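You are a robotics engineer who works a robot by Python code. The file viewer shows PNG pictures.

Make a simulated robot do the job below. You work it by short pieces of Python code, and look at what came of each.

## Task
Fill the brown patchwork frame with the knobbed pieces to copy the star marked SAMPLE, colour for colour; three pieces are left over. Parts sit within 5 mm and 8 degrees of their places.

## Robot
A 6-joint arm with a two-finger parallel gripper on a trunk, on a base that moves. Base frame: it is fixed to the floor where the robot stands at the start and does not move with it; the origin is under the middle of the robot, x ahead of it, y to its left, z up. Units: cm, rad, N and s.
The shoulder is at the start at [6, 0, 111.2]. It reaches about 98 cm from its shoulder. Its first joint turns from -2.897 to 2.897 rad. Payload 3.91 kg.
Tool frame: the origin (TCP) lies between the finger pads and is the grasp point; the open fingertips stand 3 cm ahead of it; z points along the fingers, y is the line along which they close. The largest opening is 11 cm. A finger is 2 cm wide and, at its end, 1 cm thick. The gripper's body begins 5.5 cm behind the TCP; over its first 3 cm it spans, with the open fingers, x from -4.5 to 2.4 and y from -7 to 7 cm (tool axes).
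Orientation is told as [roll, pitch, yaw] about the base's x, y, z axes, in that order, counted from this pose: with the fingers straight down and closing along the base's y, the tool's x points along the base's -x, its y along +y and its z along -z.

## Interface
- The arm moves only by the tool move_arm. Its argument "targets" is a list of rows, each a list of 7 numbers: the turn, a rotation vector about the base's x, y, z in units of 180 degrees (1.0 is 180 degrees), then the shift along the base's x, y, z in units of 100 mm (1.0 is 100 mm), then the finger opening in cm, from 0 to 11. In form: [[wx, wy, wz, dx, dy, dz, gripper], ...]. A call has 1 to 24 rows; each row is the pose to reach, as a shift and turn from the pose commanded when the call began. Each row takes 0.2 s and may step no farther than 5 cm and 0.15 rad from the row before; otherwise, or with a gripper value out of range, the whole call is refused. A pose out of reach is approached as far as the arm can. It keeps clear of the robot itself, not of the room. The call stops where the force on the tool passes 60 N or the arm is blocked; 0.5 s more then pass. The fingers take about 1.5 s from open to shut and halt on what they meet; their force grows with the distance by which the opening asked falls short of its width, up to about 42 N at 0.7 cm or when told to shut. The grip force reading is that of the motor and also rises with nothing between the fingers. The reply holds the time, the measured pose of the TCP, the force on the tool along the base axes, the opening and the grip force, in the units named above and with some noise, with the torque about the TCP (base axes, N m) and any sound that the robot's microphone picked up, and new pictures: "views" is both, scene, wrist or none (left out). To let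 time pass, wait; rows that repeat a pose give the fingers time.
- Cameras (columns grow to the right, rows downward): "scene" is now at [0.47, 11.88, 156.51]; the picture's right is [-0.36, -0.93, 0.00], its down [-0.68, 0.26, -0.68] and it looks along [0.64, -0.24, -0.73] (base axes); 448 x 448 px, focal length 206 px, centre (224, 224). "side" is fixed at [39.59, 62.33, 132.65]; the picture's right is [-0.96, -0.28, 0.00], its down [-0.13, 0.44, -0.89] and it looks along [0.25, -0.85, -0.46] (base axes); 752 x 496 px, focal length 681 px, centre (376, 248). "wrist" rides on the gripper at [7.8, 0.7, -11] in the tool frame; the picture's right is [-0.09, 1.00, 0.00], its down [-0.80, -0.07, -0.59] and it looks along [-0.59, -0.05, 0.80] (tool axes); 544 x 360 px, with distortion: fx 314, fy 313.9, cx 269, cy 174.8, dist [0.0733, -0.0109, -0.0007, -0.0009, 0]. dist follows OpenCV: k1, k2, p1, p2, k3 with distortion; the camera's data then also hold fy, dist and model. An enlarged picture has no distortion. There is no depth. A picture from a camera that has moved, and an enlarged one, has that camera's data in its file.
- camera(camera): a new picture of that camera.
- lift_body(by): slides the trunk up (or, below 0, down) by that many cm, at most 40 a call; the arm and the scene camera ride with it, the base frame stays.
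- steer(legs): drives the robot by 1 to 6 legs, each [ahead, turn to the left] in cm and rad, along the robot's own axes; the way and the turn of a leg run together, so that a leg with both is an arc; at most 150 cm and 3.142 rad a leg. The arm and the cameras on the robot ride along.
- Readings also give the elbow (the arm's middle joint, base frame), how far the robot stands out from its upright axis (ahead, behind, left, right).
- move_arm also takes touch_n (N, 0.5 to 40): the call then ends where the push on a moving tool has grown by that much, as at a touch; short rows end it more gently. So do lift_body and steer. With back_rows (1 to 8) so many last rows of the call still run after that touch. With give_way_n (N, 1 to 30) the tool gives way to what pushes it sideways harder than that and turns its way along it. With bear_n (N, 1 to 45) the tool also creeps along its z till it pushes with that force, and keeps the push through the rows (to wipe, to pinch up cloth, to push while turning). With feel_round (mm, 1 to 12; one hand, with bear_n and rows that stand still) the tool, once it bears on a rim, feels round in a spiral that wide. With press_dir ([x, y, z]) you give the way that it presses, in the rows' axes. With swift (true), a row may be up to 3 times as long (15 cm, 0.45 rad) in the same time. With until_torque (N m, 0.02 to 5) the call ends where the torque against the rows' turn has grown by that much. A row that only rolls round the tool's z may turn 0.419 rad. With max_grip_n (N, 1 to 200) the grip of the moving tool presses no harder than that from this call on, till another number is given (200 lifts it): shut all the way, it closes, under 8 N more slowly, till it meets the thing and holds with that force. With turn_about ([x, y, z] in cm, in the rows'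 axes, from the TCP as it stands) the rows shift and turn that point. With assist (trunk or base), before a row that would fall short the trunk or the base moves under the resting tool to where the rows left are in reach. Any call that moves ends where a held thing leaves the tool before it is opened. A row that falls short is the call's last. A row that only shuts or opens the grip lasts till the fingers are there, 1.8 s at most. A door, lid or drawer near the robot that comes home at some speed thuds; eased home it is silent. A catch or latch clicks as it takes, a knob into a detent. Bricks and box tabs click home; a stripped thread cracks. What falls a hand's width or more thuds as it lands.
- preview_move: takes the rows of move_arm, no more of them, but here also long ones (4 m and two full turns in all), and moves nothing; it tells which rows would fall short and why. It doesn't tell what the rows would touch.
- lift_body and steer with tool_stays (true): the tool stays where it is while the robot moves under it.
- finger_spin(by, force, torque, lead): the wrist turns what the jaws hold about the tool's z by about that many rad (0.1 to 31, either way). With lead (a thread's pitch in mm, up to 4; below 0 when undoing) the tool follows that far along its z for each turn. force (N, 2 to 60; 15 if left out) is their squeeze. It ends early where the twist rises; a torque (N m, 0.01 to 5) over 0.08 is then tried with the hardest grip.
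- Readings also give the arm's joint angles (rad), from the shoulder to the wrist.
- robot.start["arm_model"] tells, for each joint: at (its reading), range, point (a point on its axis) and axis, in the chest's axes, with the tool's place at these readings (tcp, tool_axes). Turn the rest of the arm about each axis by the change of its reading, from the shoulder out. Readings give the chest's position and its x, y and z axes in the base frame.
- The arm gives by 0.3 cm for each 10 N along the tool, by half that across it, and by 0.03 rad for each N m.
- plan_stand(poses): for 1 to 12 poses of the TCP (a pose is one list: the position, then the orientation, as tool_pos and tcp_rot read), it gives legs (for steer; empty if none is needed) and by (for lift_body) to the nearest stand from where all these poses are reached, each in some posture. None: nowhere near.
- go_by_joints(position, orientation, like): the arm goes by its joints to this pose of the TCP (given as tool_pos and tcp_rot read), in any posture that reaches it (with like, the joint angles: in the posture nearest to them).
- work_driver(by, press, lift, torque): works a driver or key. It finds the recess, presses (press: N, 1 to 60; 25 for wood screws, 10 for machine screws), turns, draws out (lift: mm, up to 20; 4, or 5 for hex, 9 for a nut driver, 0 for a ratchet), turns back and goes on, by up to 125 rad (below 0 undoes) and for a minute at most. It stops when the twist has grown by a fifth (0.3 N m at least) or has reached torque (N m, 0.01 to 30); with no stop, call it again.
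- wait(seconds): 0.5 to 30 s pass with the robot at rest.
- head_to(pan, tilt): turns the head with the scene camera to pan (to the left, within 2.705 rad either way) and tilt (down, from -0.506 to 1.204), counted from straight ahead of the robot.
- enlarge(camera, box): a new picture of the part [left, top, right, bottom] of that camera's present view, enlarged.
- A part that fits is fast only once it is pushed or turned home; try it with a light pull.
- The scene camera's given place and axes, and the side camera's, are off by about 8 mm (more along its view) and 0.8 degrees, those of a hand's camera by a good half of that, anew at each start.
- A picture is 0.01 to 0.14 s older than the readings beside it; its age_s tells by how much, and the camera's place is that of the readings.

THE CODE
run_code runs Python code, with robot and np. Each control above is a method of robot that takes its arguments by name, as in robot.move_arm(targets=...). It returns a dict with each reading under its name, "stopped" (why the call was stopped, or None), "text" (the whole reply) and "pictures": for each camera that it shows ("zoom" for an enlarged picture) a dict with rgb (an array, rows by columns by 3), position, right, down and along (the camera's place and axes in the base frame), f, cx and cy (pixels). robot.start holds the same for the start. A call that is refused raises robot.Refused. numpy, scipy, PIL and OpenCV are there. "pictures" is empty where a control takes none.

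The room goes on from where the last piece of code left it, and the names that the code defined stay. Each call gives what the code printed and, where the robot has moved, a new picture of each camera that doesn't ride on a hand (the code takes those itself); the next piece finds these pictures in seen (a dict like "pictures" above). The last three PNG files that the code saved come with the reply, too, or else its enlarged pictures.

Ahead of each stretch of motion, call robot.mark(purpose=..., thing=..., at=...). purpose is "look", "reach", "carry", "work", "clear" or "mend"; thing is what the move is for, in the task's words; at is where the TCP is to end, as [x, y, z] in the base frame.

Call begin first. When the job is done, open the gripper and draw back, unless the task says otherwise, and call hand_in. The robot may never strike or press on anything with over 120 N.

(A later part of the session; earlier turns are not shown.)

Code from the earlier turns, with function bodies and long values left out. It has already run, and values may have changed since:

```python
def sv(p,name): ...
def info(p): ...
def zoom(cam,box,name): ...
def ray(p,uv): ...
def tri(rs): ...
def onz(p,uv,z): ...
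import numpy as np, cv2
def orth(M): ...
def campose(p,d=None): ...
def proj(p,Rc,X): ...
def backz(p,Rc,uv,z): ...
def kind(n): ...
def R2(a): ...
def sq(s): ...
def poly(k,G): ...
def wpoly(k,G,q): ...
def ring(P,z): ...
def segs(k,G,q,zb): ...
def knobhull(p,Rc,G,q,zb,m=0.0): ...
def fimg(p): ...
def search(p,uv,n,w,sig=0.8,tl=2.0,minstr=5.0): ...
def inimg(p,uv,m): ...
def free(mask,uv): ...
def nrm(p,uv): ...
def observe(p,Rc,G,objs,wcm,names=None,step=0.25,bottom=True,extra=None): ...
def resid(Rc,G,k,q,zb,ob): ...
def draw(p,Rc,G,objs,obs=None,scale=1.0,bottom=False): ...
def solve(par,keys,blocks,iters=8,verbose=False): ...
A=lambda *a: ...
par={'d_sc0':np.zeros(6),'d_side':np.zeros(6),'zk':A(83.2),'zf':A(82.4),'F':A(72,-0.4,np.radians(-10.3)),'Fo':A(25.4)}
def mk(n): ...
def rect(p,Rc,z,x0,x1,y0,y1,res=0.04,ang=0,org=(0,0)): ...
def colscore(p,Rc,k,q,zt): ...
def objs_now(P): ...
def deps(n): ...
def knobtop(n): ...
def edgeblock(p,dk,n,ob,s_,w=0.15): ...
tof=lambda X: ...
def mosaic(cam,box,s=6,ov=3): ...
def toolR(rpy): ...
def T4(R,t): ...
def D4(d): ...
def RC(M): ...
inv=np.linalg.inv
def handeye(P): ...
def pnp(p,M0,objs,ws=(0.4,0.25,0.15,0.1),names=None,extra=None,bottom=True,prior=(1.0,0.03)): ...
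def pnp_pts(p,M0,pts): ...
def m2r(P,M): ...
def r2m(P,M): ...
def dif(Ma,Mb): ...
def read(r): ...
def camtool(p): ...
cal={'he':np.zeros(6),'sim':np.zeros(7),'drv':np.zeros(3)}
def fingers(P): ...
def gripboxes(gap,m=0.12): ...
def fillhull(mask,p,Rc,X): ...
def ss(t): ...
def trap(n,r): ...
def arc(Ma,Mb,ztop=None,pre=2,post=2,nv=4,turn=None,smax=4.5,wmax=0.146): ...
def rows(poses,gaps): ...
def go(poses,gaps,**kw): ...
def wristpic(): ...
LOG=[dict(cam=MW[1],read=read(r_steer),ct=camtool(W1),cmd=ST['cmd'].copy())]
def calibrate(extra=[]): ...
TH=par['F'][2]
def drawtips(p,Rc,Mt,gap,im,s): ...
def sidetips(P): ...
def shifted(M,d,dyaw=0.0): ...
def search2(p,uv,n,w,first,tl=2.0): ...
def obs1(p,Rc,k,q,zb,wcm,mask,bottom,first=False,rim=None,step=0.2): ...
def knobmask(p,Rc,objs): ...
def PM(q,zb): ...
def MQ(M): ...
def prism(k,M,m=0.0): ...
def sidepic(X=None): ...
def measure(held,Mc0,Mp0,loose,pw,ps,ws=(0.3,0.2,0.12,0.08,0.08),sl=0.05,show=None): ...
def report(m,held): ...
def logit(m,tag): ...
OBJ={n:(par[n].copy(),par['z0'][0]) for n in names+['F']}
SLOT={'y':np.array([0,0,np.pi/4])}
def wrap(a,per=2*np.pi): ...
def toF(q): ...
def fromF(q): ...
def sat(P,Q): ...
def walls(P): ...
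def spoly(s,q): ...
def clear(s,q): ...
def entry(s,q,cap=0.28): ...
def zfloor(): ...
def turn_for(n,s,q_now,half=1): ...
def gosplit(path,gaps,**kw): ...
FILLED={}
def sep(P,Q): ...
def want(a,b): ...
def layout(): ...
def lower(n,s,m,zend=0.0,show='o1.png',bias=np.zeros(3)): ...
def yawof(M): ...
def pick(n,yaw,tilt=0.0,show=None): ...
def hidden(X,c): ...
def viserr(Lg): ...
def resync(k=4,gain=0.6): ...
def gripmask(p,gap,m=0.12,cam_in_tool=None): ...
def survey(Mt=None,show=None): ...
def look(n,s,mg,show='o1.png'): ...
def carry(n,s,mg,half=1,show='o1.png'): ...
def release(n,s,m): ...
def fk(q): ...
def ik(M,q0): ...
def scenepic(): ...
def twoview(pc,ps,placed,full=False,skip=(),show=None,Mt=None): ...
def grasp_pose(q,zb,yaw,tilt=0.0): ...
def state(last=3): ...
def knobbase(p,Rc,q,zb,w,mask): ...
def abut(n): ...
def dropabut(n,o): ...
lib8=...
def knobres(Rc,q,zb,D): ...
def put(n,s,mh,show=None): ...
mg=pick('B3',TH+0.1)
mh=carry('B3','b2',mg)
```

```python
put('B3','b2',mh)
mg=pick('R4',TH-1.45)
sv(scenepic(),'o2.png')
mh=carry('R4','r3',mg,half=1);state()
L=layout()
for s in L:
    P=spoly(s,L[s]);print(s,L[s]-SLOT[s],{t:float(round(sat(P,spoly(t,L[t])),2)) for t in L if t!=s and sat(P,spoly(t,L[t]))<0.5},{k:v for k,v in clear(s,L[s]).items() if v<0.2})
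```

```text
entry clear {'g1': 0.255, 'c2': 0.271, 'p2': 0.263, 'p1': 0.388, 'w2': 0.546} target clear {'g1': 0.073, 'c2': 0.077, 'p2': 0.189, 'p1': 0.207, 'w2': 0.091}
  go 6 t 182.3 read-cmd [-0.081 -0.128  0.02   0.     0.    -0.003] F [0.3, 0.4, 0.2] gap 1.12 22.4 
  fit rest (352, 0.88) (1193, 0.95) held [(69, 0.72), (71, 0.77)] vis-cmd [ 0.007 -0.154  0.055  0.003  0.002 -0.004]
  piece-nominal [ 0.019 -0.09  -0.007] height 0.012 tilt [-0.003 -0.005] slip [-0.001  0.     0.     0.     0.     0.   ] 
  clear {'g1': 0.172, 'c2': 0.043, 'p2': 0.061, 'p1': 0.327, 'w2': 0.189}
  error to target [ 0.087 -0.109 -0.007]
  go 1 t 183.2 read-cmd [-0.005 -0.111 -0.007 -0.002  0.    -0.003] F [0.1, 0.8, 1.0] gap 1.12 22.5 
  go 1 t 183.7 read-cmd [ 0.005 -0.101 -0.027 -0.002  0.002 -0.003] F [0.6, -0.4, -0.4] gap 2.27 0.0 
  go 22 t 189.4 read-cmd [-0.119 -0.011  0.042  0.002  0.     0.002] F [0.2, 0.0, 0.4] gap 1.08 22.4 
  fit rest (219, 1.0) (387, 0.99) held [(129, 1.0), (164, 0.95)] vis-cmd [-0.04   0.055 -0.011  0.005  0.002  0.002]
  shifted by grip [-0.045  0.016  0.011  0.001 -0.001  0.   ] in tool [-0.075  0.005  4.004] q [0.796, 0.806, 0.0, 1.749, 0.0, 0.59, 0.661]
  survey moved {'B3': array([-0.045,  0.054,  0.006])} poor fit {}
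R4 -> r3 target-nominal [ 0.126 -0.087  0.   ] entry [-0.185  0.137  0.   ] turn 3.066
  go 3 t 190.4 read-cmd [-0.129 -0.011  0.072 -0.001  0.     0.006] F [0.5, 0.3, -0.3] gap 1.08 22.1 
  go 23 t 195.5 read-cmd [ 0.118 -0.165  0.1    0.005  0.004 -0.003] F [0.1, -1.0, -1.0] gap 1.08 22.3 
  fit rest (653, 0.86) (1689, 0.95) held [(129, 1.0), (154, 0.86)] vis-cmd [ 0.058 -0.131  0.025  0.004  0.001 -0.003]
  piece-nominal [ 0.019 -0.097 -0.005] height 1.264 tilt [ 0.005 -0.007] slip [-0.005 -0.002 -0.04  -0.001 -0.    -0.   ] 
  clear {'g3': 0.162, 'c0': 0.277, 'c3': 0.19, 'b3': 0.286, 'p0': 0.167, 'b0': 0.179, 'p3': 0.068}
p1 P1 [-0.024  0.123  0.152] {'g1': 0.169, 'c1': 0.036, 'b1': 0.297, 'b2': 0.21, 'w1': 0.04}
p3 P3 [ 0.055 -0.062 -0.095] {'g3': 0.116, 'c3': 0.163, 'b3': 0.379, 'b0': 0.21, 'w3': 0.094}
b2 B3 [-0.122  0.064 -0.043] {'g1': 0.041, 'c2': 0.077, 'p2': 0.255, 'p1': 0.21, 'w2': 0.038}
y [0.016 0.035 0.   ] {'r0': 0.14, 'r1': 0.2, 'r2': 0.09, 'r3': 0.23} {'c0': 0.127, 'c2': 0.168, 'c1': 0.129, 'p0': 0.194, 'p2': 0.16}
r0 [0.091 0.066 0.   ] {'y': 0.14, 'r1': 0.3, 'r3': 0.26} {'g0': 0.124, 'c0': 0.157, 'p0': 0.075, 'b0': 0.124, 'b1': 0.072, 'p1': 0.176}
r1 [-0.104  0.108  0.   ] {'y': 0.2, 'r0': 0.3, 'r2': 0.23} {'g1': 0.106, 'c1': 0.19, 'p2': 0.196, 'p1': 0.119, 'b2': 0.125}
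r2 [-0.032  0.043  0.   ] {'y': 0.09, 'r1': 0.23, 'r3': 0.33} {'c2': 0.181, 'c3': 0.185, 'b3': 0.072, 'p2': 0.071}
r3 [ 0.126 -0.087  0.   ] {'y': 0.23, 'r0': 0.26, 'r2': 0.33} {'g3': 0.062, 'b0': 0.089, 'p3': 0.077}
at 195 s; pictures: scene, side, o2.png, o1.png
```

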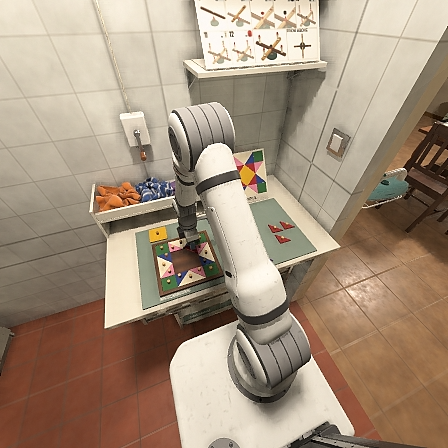

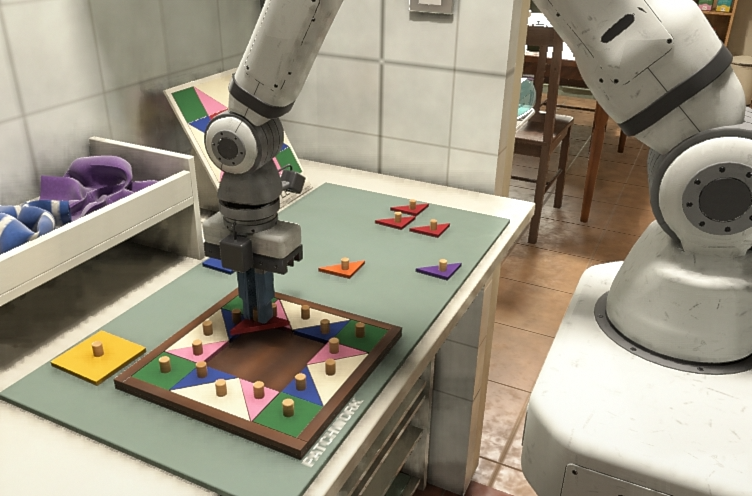

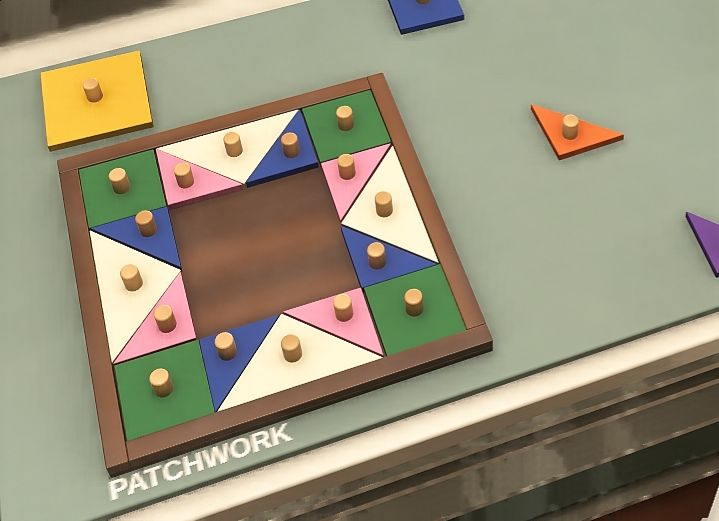

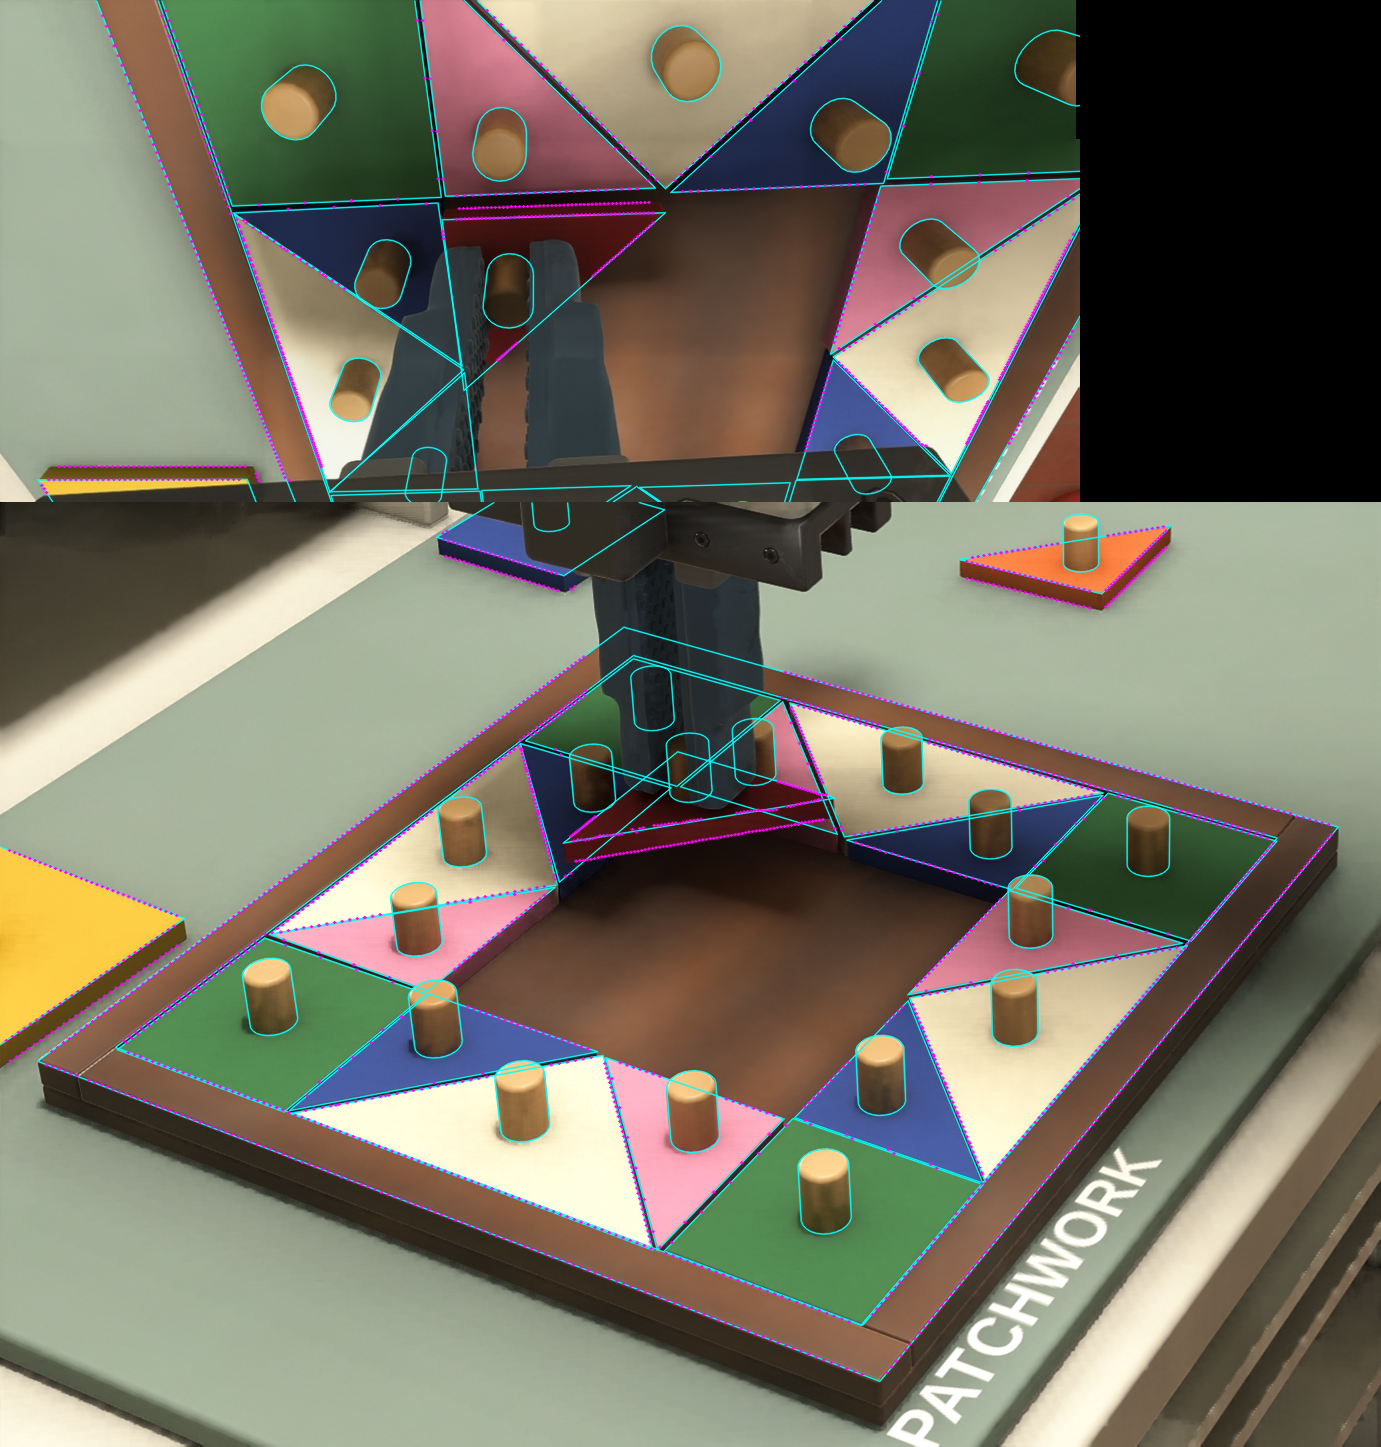

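```python
_layout=layout
OVR={'r2':A(-0.115,-0.085,0),'r0':A(0.135,0.12,0),'r3':A(0.13,-0.10,0)}
def layout():
    L=_layout();L.update({s:SLOT[s]+d for s,d in OVR.items() if s in L});return L
put('R4','r3',mh)
mg=pick('R2',TH+0.95)
mh=carry('R2','r0',mg);state()
```

```text
entry clear {'g3': 0.232, 'c0': 0.252, 'c3': 0.231, 'b3': 0.145, 'p0': 0.224, 'b0': 0.273, 'p3': 0.214} target clear {'g3': 0.05, 'c0': 0.208, 'c3': 0.259, 'b3': 0.385, 'p0': 0.228, 'b0': 0.086, 'p3': 0.064}
  go 6 t 196.9 read-cmd [ 0.059 -0.067  0.051  0.004  0.003  0.001] F [-0.2, 0.5, 3.6] gap 1.08 22.4 
  fit rest (491, 0.86) (1648, 0.95) held [(81, 0.63), (169, 0.79)] vis-cmd [-0.065 -0.06   0.051  0.004 -0.    -0.   ]
  piece-nominal [ 0.027 -0.092  0.003] height -0.004 tilt [ 0.003 -0.008] slip [ 0.001 -0.    -0.001 -0.    -0.    -0.   ] 
  clear {'g3': 0.143, 'c0': 0.28, 'c3': 0.187, 'b3': 0.315, 'p0': 0.15, 'b0': 0.199, 'p3': 0.062}
  error to target [-0.103  0.008  0.003]
  go 1 t 197.7 read-cmd [-0.011 -0.077 -0.009  0.003  0.003  0.001] F [0.4, 0.5, -0.8] gap 2.24 0.1 
  go 20 t 203.0 read-cmd [-0.291  0.018  0.02  -0.006  0.003  0.002] F [-0.8, -0.4, 0.6] gap 1.05 22.4 
  fit rest (150, 1.0) (244, 0.99) held [(106, 0.91), (169, 0.91)] vis-cmd [-0.002  0.051 -0.043 -0.004 -0.001  0.003]
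  shifted by grip [-0.027  0.022 -0.004  0.     0.001 -0.002] in tool [0.015 0.008 3.987] q [0.716, 0.887, 0.0, 1.566, -0.003, 0.686, -1.655]
  survey moved {'R4': array([ 0.026,  0.012, -0.003])} poor fit {}
R2 -> r0 target-nominal [0.135 0.12  0.   ] entry [-0.315 -0.24   0.   ] turn -1.52
  go 19 t 207.2 read-cmd [-0.069  0.06  -0.071 -0.004  0.002 -0.001] F [0.1, 0.0, -0.1] gap 1.05 22.5 
  fit rest (717, 0.94) (1574, 0.96) held [(111, 0.97), (110, 0.87)] vis-cmd [ 0.03   0.002 -0.139 -0.003  0.002 -0.001]
  piece-nominal [-0.166 -0.117 -0.003] height 1.064 tilt [-0.003  0.002] slip [ 0.     0.001  0.005 -0.    -0.     0.   ] 
  clear {'g0': 0.334, 'c0': 0.372, 'c1': 0.296, 'p0': 0.344, 'b0': 0.398, 'b1': 0.243, 'p1': 0.345, 'r3': 0.26}
p3 P3 [ 0.057 -0.07   0.109] {'g3': 0.119, 'c3': 0.145, 'b3': 0.39, 'b0': 0.217, 'r3': 0.099, 'w3': 0.092}
b2 B3 [-0.125  0.064  0.065] {'g1': 0.04, 'c2': 0.068, 'p2': 0.26, 'p1': 0.216, 'w2': 0.032}
r3 R4 [ 0.05  -0.075 -0.023] {'g3': 0.123, 'c0': 0.246, 'c3': 0.22, 'b3': 0.309, 'p0': 0.156, 'b0': 0.168, 'p3': 0.099}
at 207 s; pictures: scene, side, o1.png
```

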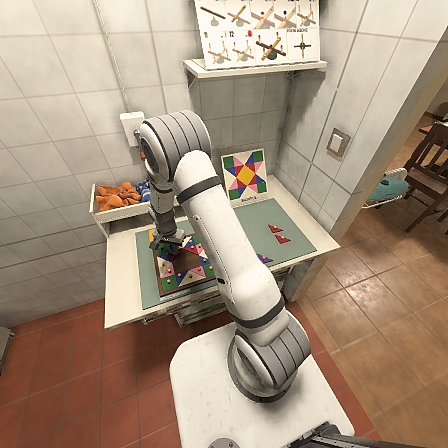

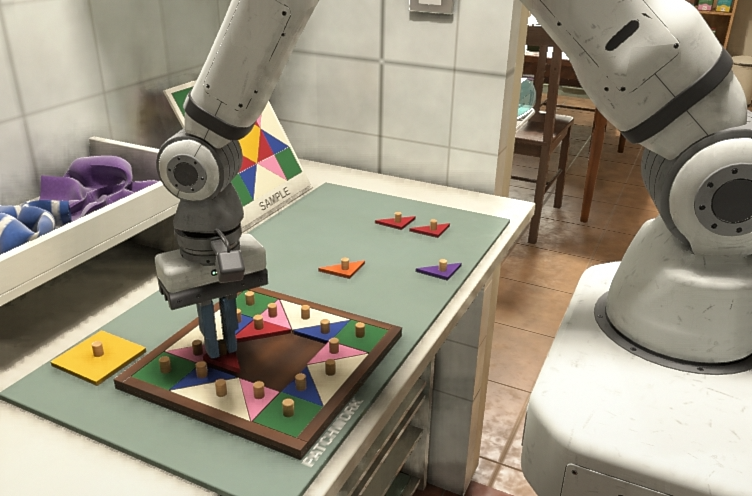

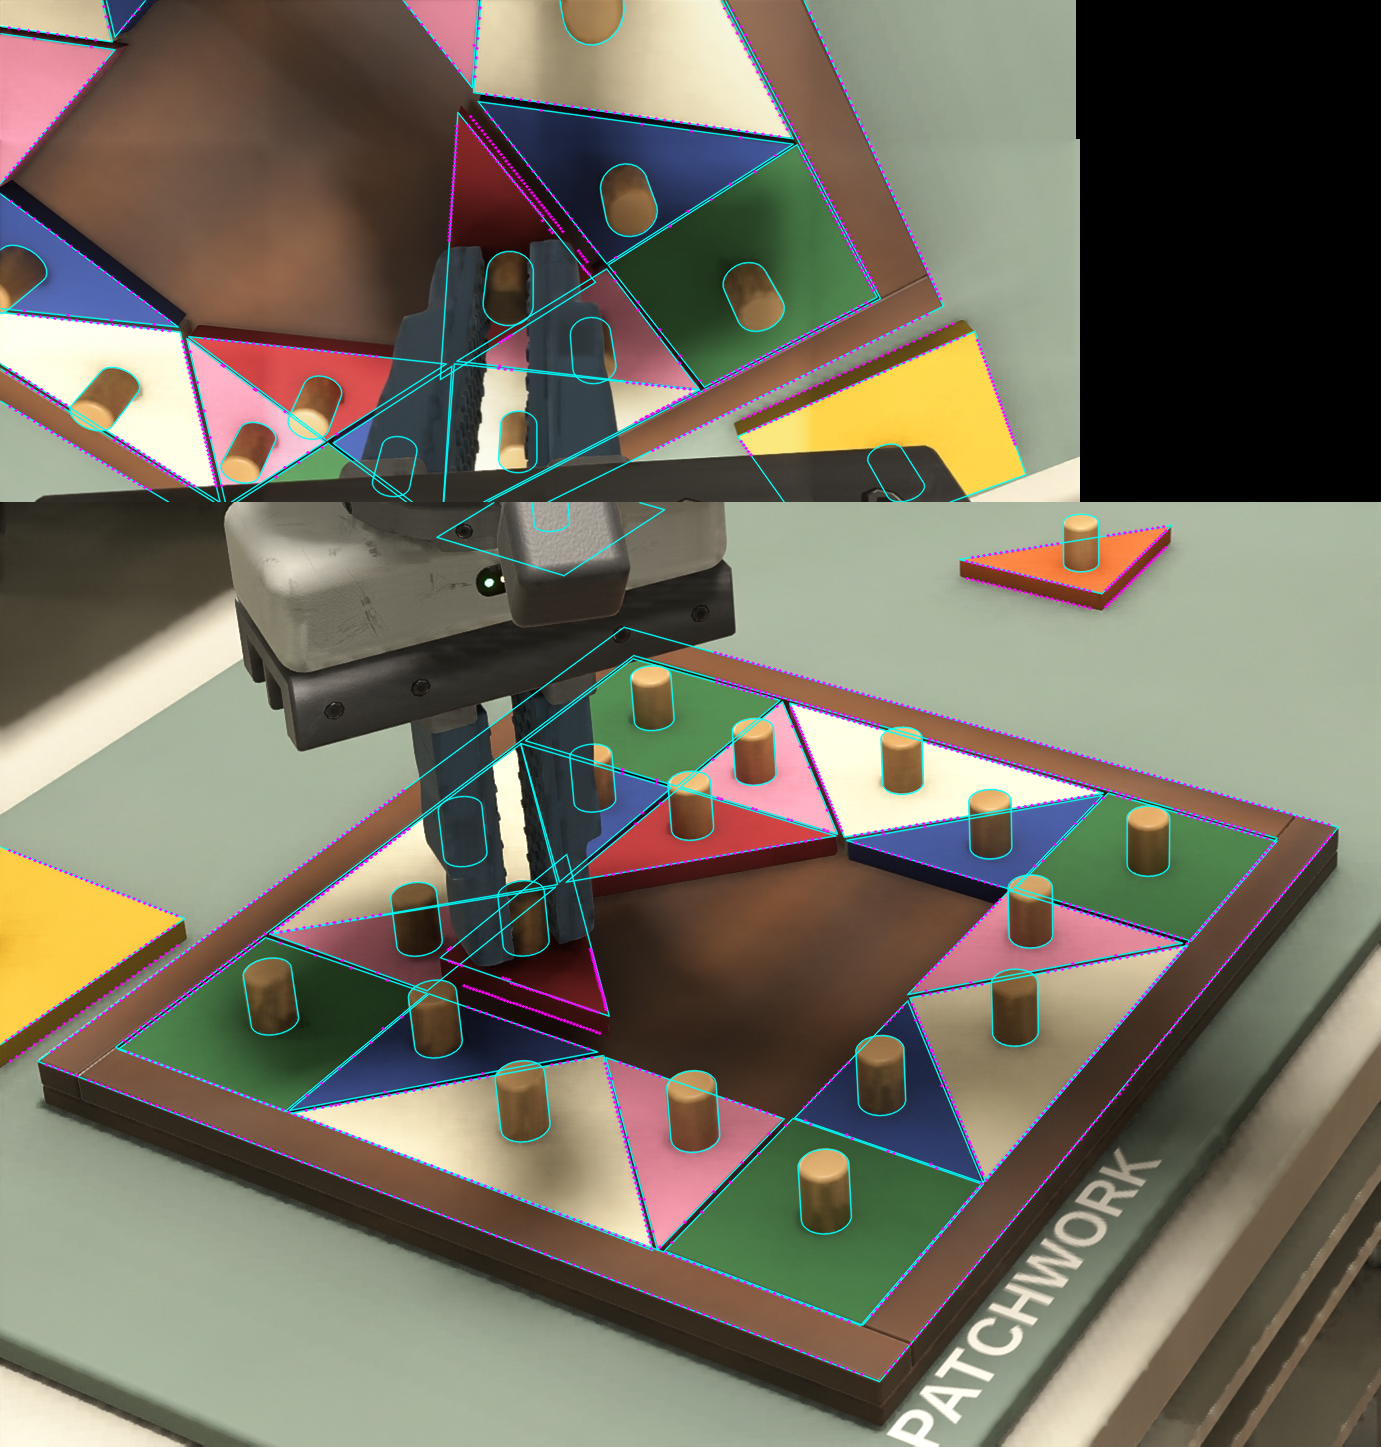

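```python
lib8=lib8.replace("np.linalg.norm(e[:2])>0.11","(-e[:2]@SLOT[s][:2]/5.5>0.09 if s[0]=='r' else s!='y' and np.linalg.norm(e[:2])>0.11)");exec(lib8)
def put(n,s,mh,show=None):
    e=viserr(LOG[-1]);ml=lower(n,s,mh,zend=-0.02+0.4*e[2],show=show,bias=np.r_[0.5*e[:2],0]);globals()['ml']=ml
    release(n,s,ml)
OVR.update({'r0':A(0.15,0.135,0),'r2':A(-0.13,-0.10,0),'r1':A(-0.17,0.19,0)})
put('R2','r0',mh)
mg=pick('R3',TH-0.8)
mh=carry('R3','r2',mg);state()
```

```text
entry clear {'g0': 0.351, 'c0': 0.372, 'c1': 0.31, 'p0': 0.344, 'b0': 0.397, 'b1': 0.257, 'p1': 0.36, 'r3': 0.261} target clear {'g0': 0.054, 'c0': 0.164, 'c1': 0.218, 'p0': 0.017, 'b0': 0.178, 'b1': 0.003, 'p1': 0.175, 'r3': 0.348}
  go 6 t 208.7 read-cmd [-0.069 -0.063  0.089 -0.     0.002 -0.005] F [-0.1, -0.8, -0.1] gap 1.05 22.8 
  fit rest (605, 0.95) (1523, 0.96) held [(71, 1.0), (59, 0.95)] vis-cmd [-0.088 -0.036 -0.002 -0.002  0.002 -0.003]
  piece-nominal [ 0.053  0.082 -0.003] height 0.059 tilt [-0.003  0.002] slip [-0.001  0.     0.     0.     0.     0.   ] 
  clear {'g0': 0.116, 'c0': 0.2, 'c1': 0.182, 'p0': 0.124, 'b0': 0.178, 'b1': 0.045, 'p1': 0.149, 'r3': 0.245}
  error to target [-0.097 -0.053 -0.003]
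  go 1 t 209.1 read-cmd [-0.034 -0.048  0.048 -0.002  0.004 -0.004] F [-0.3, 0.0, -0.6] gap 1.05 22.1 
  go 1 t 209.7 read-cmd [-0.024 -0.038  0.018 -0.002  0.002 -0.001] F [-0.4, 0.3, 0.7] gap 2.25 0.0 
  go 21 t 215.2 read-cmd [-0.001  0.049  0.006  0.003  0.001  0.004] F [0.3, -0.3, 0.7] gap 1.07 22.5 
  fit rest (82, 1.0) (301, 1.0) held [(113, 1.0), (182, 0.69)] vis-cmd [ 0.064  0.015 -0.087  0.004 -0.002  0.007]
  shifted by grip [ 0.053  0.053  0.009 -0.    -0.001  0.001] in tool [ 0.012 -0.006  3.93 ] q [0.705, 0.744, 0.0, 1.899, 0.005, 0.503, 0.096]
  survey moved {'B4': array([0.014, 0.072, 0.003]), 'R2': array([-0.005,  0.07 ,  0.001])} poor fit {'B2': 0.79}
R3 -> r2 target-nominal [-0.13 -0.1   0.  ] entry [0.292 0.341 0.   ] turn 1.593
  go 18 t 219.2 read-cmd [ 0.097  0.114 -0.044 -0.     0.002  0.002] F [-0.4, 0.0, -0.2] gap 1.07 23.1 
  fit rest (851, 0.91) (1781, 0.95) held [(101, 0.96), (219, 0.86)] vis-cmd [ 0.003  0.024 -0.123 -0.002  0.001 -0.   ]
  piece-nominal [ 0.135  0.232 -0.006] height 1.097 tilt [-0.003  0.003] slip [-0.002 -0.008 -0.021 -0.     0.001 -0.   ] 
  clear {'g2': 0.419, 'c2': 0.372, 'c3': 0.351, 'b3': 0.239, 'p2': 0.233, 'p3': 0.396, 'b2': 0.389, 'r3': 0.278}
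b2 B3 [-0.125  0.064  0.072] {'g1': 0.041, 'c2': 0.067, 'p2': 0.254, 'p1': 0.216, 'w2': 0.032}
r3 R4 [ 0.04  -0.082  0.065] {'g3': 0.131, 'c0': 0.26, 'c3': 0.206, 'b3': 0.312, 'p0': 0.141, 'b0': 0.194, 'p3': 0.095, 'r0': 0.392}
r0 R2 [ 0.132  0.203 -0.087] {'g0': 0.04, 'c0': 0.227, 'c1': 0.156, 'p0': 0.049, 'b0': 0.2, 'b1': -0.011, 'p1': 0.216, 'r3': 0.392}
at 219 s; pictures: scene, side, o1.png
```

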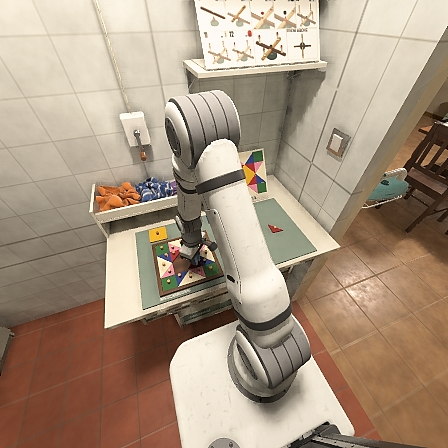

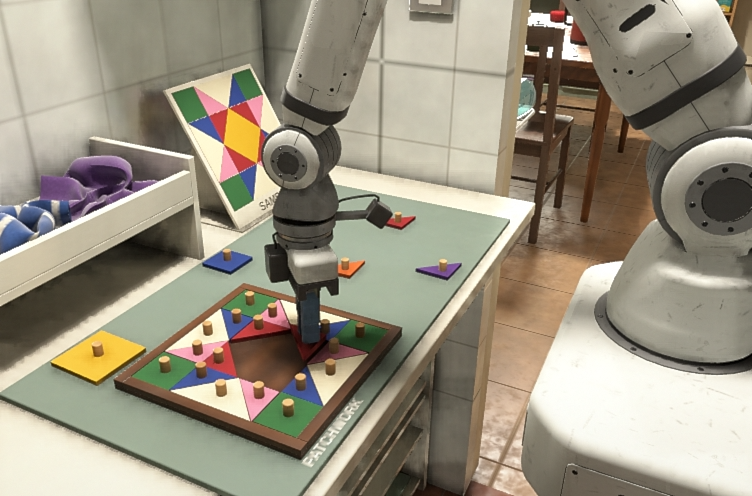

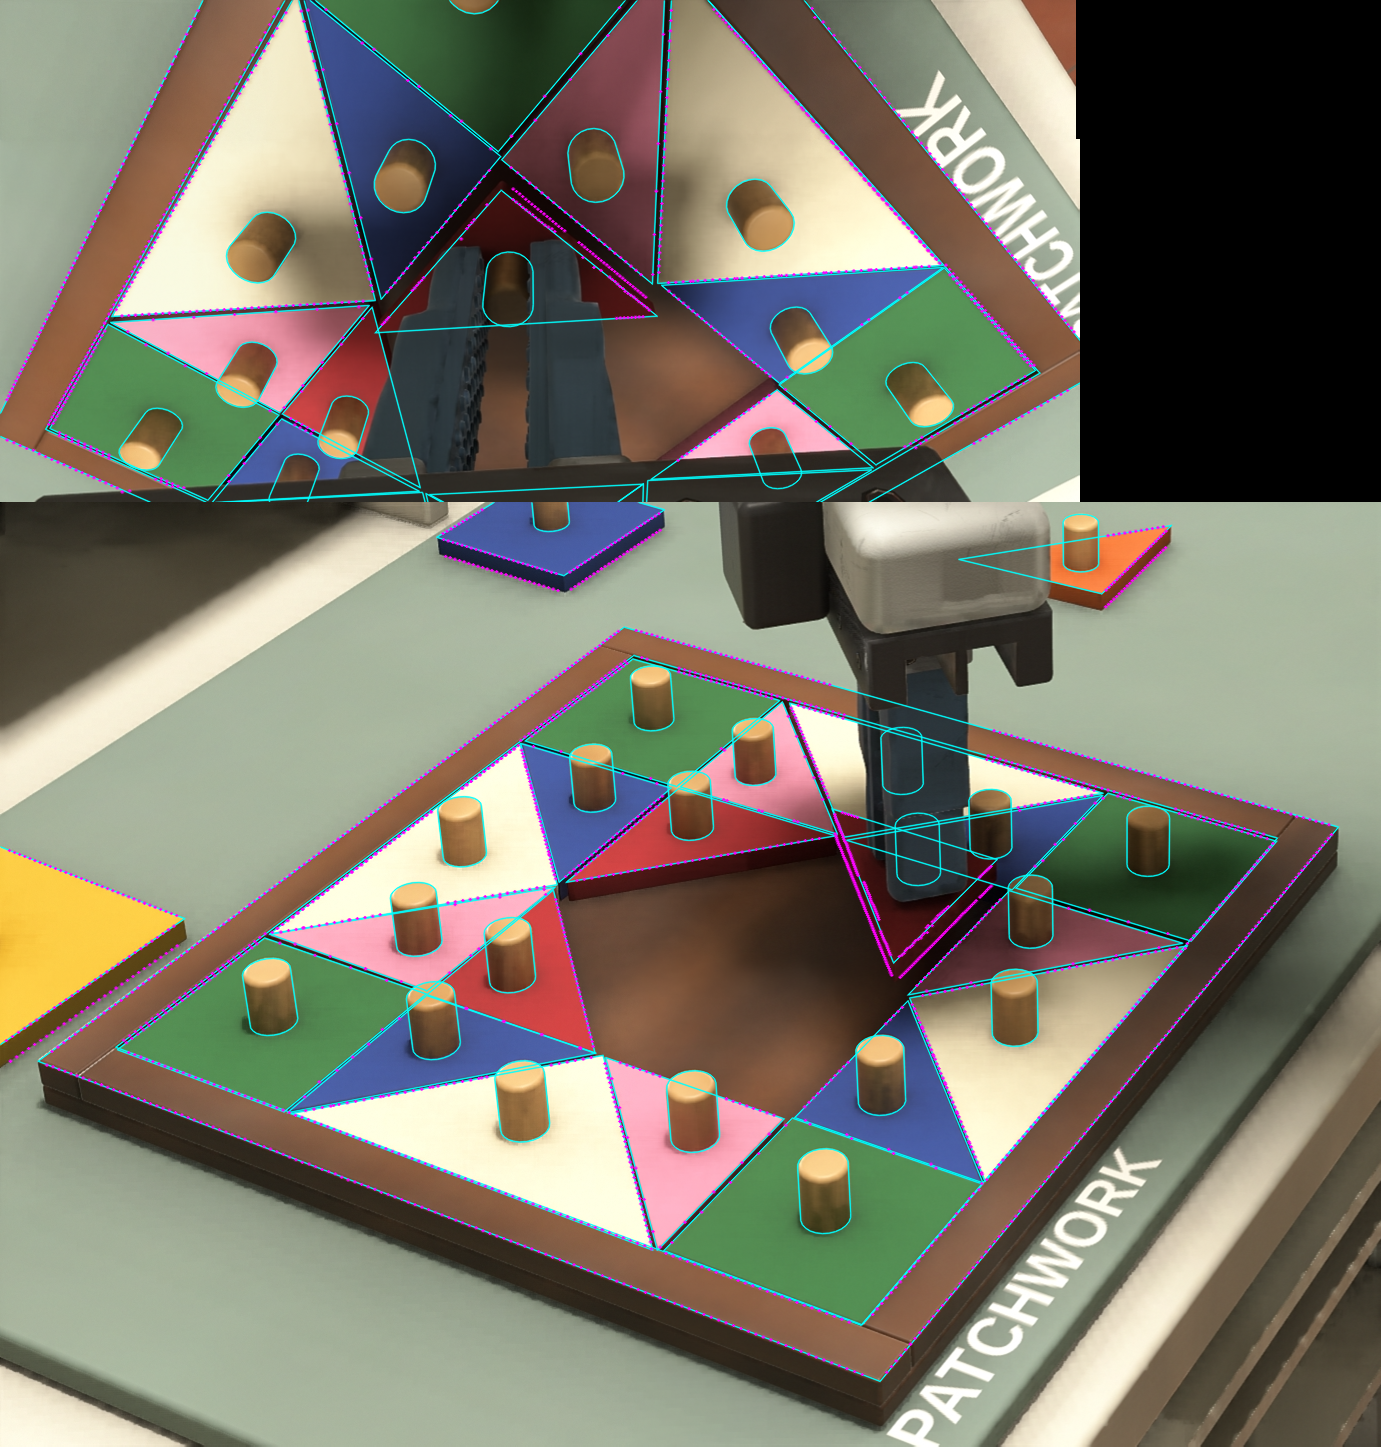

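```python
OVR['r2']=A(-0.10,-0.08,0)
put('R3','r2',mh)
mg=pick('R1',TH+0.3)
mh=carry('R1','r1',mg);state()
```

```text
entry clear {'g2': 0.416, 'c2': 0.376, 'c3': 0.384, 'b3': 0.271, 'p2': 0.266, 'p3': 0.429, 'b2': 0.392, 'r3': 0.275} target clear {'g2': 0.11, 'c2': 0.219, 'c3': 0.108, 'b3': -0.051, 'p2': 0.002, 'p3': 0.162, 'b2': 0.142, 'r3': 0.234}
  go 6 t 220.7 read-cmd [-0.048 -0.002 -0.058  0.001  0.001  0.002] F [-0.4, 0.9, -0.3] gap 1.07 22.9 
  fit rest (748, 0.88) (1719, 0.94) held [(72, 0.97), (173, 0.95)] vis-cmd [-0.055  0.024  0.004 -0.002  0.     0.002]
  piece-nominal [-0.157 -0.08   0.002] height 0.055 tilt [-0.003  0.003] slip [ 0.001 -0.     0.     0.    -0.    -0.   ] 
  clear {'g2': 0.09, 'c2': 0.175, 'c3': 0.151, 'b3': -0.042, 'p2': -0.063, 'p3': 0.192, 'b2': 0.192, 'r3': 0.278}
  error to target [-0.057 -0.     0.002]
  go 1 t 221.3 read-cmd [-0.048 -0.012 -0.078  0.001  0.001  0.002] F [-0.6, 0.5, -0.1] gap 2.28 0.1 
  go 19 t 226.4 read-cmd [-0.103  0.187 -0.017  0.002  0.004 -0.003] F [-0.3, -0.3, 0.8] gap 1.06 22.5 
  fit rest (6, 1.0) (178, 1.0) held [(129, 0.88), (201, 0.95)] vis-cmd [-0.034  0.213 -0.067 -0.016  0.002 -0.012]
  shifted by grip [-0.015  0.185 -0.009  0.001  0.    -0.004] in tool [-0.047  0.029  3.968] q [0.628, 0.819, 0.0, 1.719, -0.003, 0.607, -0.911]
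  survey moved {'B1': array([-0.007, -0.059,  0.003]), 'P4': array([-0.054,  0.015,  0.004])} poor fit {'B4': 0.78}
R1 -> r1 target-nominal [-0.17  0.19  0.  ] entry [ 0.265 -0.272  0.   ] turn 0.073
  go 18 t 230.4 read-cmd [ 0.061  0.066  0.011  0.004  0.005 -0.002] F [0.2, -0.1, 0.2] gap 1.06 22.1 
  fit rest (530, 0.88) (1428, 0.95) held [(125, 0.97), (195, 0.95)] vis-cmd [-0.005  0.025  0.016  0.001  0.002 -0.004]
  moved {'G2': array([ 0.007, -0.028, -0.001])}
  piece-nominal [ 0.078 -0.055  0.008] height 1.191 tilt [ 0.002 -0.017] slip [ 0.    -0.004  0.037  0.    -0.    -0.   ] 
  clear {'g1': 0.272, 'c2': 0.322, 'c1': 0.218, 'p2': 0.283, 'b1': 0.217, 'p1': 0.267, 'b2': 0.301, 'r0': 0.344, 'r2': 0.333}
r3 R4 [ 0.052 -0.074 -0.01 ] {'g3': 0.121, 'c0': 0.245, 'c3': 0.222, 'b3': 0.279, 'p0': 0.148, 'b0': 0.168, 'p3': 0.1, 'r0': 0.377, 'r2': 0.269}
r0 R2 [ 0.132  0.204 -0.082] {'g0': 0.041, 'c0': 0.228, 'c1': 0.154, 'p0': 0.05, 'b0': 0.208, 'b1': -0.016, 'p1': 0.217, 'r3': 0.377}
r2 R3 [-0.147 -0.082  0.194] {'g2': 0.086, 'c2': 0.185, 'c3': 0.145, 'b3': 0.007, 'p2': 0.014, 'p3': 0.183, 'b2': 0.19, 'r3': 0.269}
at 230 s; pictures: scene, side, o1.png
```

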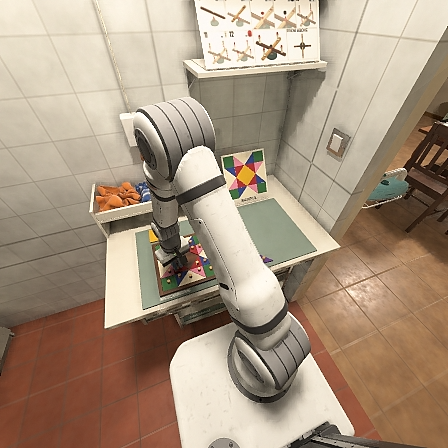

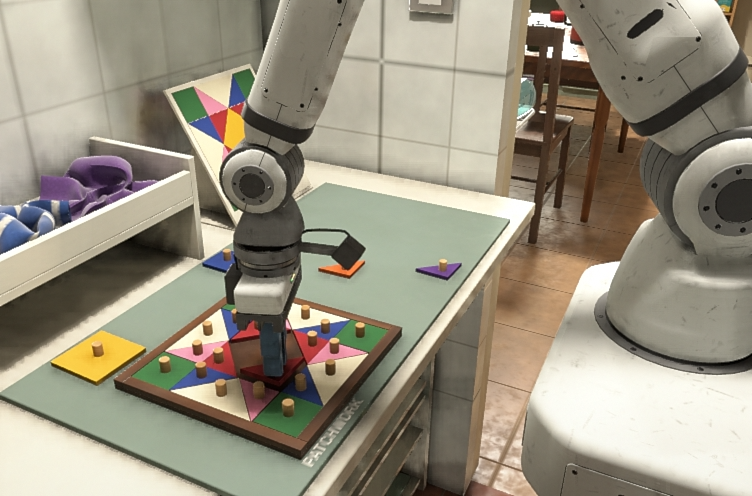

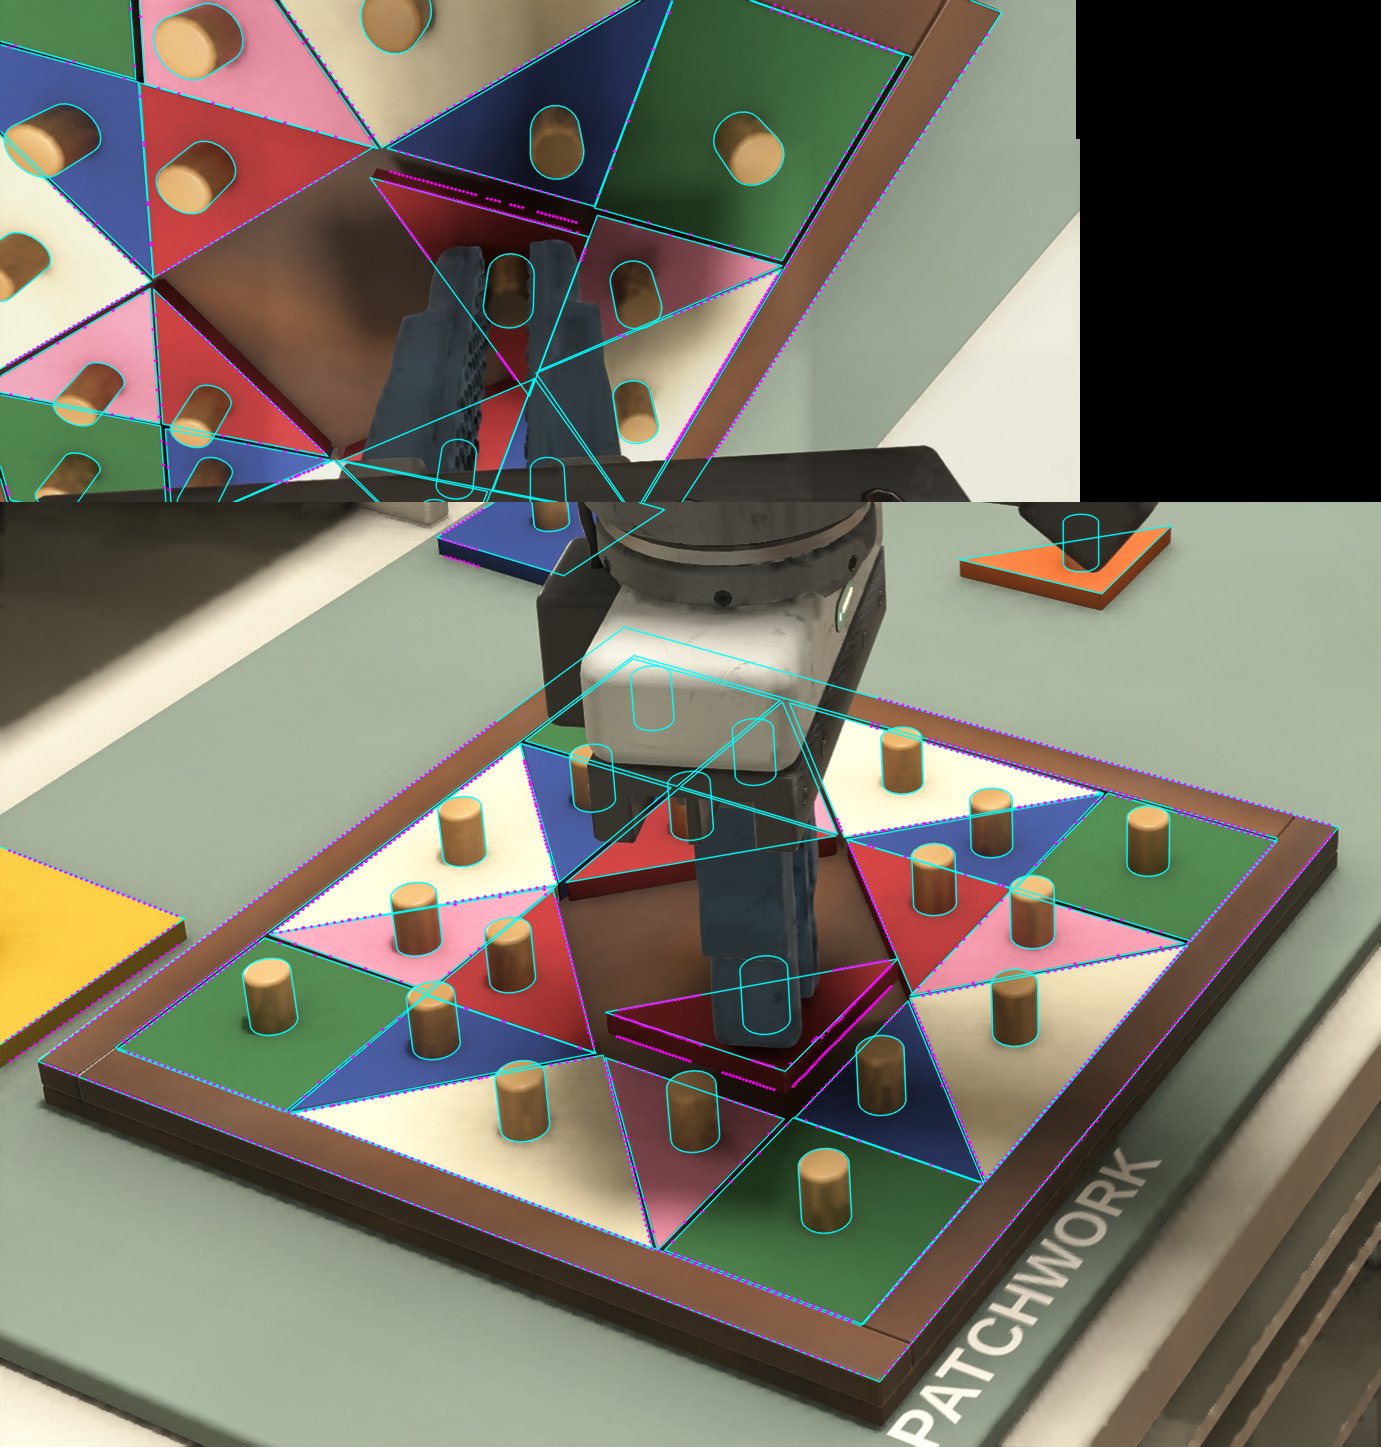

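```python
OVR['r1']=A(-0.155,0.16,0)
LOG.pop(-2)
put('R1','r1',mh)
mg=pick('Y',TH,tilt=0.08,show='o2.png')
def ybest():
    near=[spoly(t,toF(OBJ[n][0])) for t,n in FILLED.items() if t[0]!='g']
    g=np.arange(-0.2,0.2,0.01);sc=[(np.exp(-np.array([sep(spoly('y',SLOT['y']+A(a,b,0)),N).max() for N in near])/0.03).sum(),a,b) for a in g for b in g]
    return A(*min(sc)[1:],0)
survey(mg['cam']@inv(handeye(cal)));OVR['y']=ybest();print(OVR['y'],clear('y',SLOT['y']+OVR['y']))
_entry=entry
def entry(s,q,cap=0.28): return q if s=='y' else _entry(s,q,cap)
mh=carry('Y','y',mg);state(4)
```

```text
entry clear {'g1': 0.301, 'c2': 0.31, 'c1': 0.275, 'p2': 0.27, 'b1': 0.276, 'p1': 0.309, 'b2': 0.324, 'r0': 0.363, 'r2': 0.314} target clear {'g1': 0.051, 'c2': 0.201, 'c1': 0.19, 'p2': 0.209, 'b1': 0.305, 'p1': 0.066, 'b2': 0.074, 'r0': 0.369, 'r2': 0.309}
  go 6 t 231.8 read-cmd [-0.084  0.047 -0.035  0.003  0.004  0.006] F [0.6, -0.6, 1.3] gap 1.06 22.2 
  fit rest (482, 0.87) (1374, 0.94) held [(82, 0.98), (79, 0.94)] vis-cmd [-0.009 -0.005  0.064  0.     0.002  0.004]
  moved {'G2': array([ 0.015, -0.03 , -0.001])}
  piece-nominal [-0.157  0.138  0.008] height 0.032 tilt [ 0.001 -0.016] slip [-0.001  0.     0.     0.     0.     0.   ] 
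  clear {'g1': 0.037, 'c2': 0.197, 'c1': 0.195, 'p2': 0.164, 'b1': 0.321, 'p1': 0.072, 'b2': 0.067, 'r0': 0.374, 'r2': 0.305}
  error to target [-0.002 -0.022  0.008]
  go 1 t 232.6 read-cmd [-0.074  0.047 -0.065  0.003  0.005  0.006] F [0.7, 0.6, -0.4] gap 2.24 0.0 
  go 15 t 237.0 read-cmd [ 0.022  0.086  0.125 -0.004  0.003  0.002] F [0.1, -0.2, -0.1] gap 1.05 22.4 
  fit rest (61, 0.85) (238, 0.92) held [(286, 1.0), (374, 1.0)] vis-cmd [-0.086  0.071  0.109  0.001  0.002  0.001]
  shifted by grip [ 0.061  0.048  0.003  0.001 -0.     0.006] in tool [-0.035 -0.003  4.194] q [-0.305, 0.944, 0.0, 1.431, -0.038, 0.693, 0.344]
  survey moved {} poor fit {'B4': 0.52}
[-0.01  0.03  0.  ] {'c0': 0.148, 'c2': 0.15, 'c1': 0.118, 'c3': 0.185, 'b3': 0.244, 'p0': 0.22, 'b0': 0.24, 'p2': 0.186, 'b1': 0.271, 'p1': 0.228, 'p3': 0.261, 'b2': 0.245, 'r3': 0.175, 'r0': 0.282, 'r2': 0.227, 'r1': 0.209}
  survey moved {} poor fit {'B4': 0.52}
Y -> y target-nominal [-0.01  0.03  0.  ] entry [0. 0. 0.] turn -0.752
  go 12 t 239.8 read-cmd [-0.165  0.042 -0.036 -0.     0.002  0.002] F [0.8, 0.2, -0.3] gap 1.05 22.7 
  fit rest (663, 0.94) (1375, 0.94) held [(286, 1.0), (290, 0.99)] vis-cmd [-0.116  0.068 -0.027  0.     0.004 -0.   ]
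  piece-nominal [-0.167  0.093 -0.002] height 1.187 tilt [-0.     0.003] slip [ 0.     0.003 -0.01  -0.001  0.001  0.001] 
  clear {'c0': 0.285, 'c2': 0.09, 'c1': 0.171, 'c3': 0.218, 'b3': 0.171, 'p0': 0.336, 'b0': 0.392, 'p2': 0.127, 'b1': 0.33, 'p1': 0.156, 'p3': 0.423, 'b2': 0.081, 'r3': 0.33, 'r0': 0.341, 'r2': 0.154, 'r1': 0.049}
r3 R4 [ 0.05  -0.074 -0.026] {'g3': 0.122, 'c0': 0.245, 'c3': 0.221, 'b3': 0.282, 'p0': 0.151, 'b0': 0.165, 'p3': 0.099, 'r0': 0.38, 'r2': 0.27}
r0 R2 [0.119 0.21  0.018] {'g0': 0.048, 'c0': 0.237, 'c1': 0.147, 'p0': 0.054, 'b0': 0.214, 'b1': -0.02, 'p1': 0.199, 'r3': 0.38, 'r1': 0.366}
r2 R3 [-0.151 -0.083  0.25 ] {'g2': 0.082, 'c2': 0.188, 'c3': 0.147, 'b3': 0.006, 'p2': 0.011, 'p3': 0.182, 'b2': 0.203, 'r3': 0.27, 'r1': 0.307}
r1 R1 [-0.133  0.123  0.088] {'g1': 0.075, 'c2': 0.196, 'c1': 0.196, 'p2': 0.148, 'b1': 0.274, 'p1': 0.107, 'b2': 0.097, 'r0': 0.366, 'r2': 0.307}
at 240 s; pictures: scene, side, o2.png, o1.png
```

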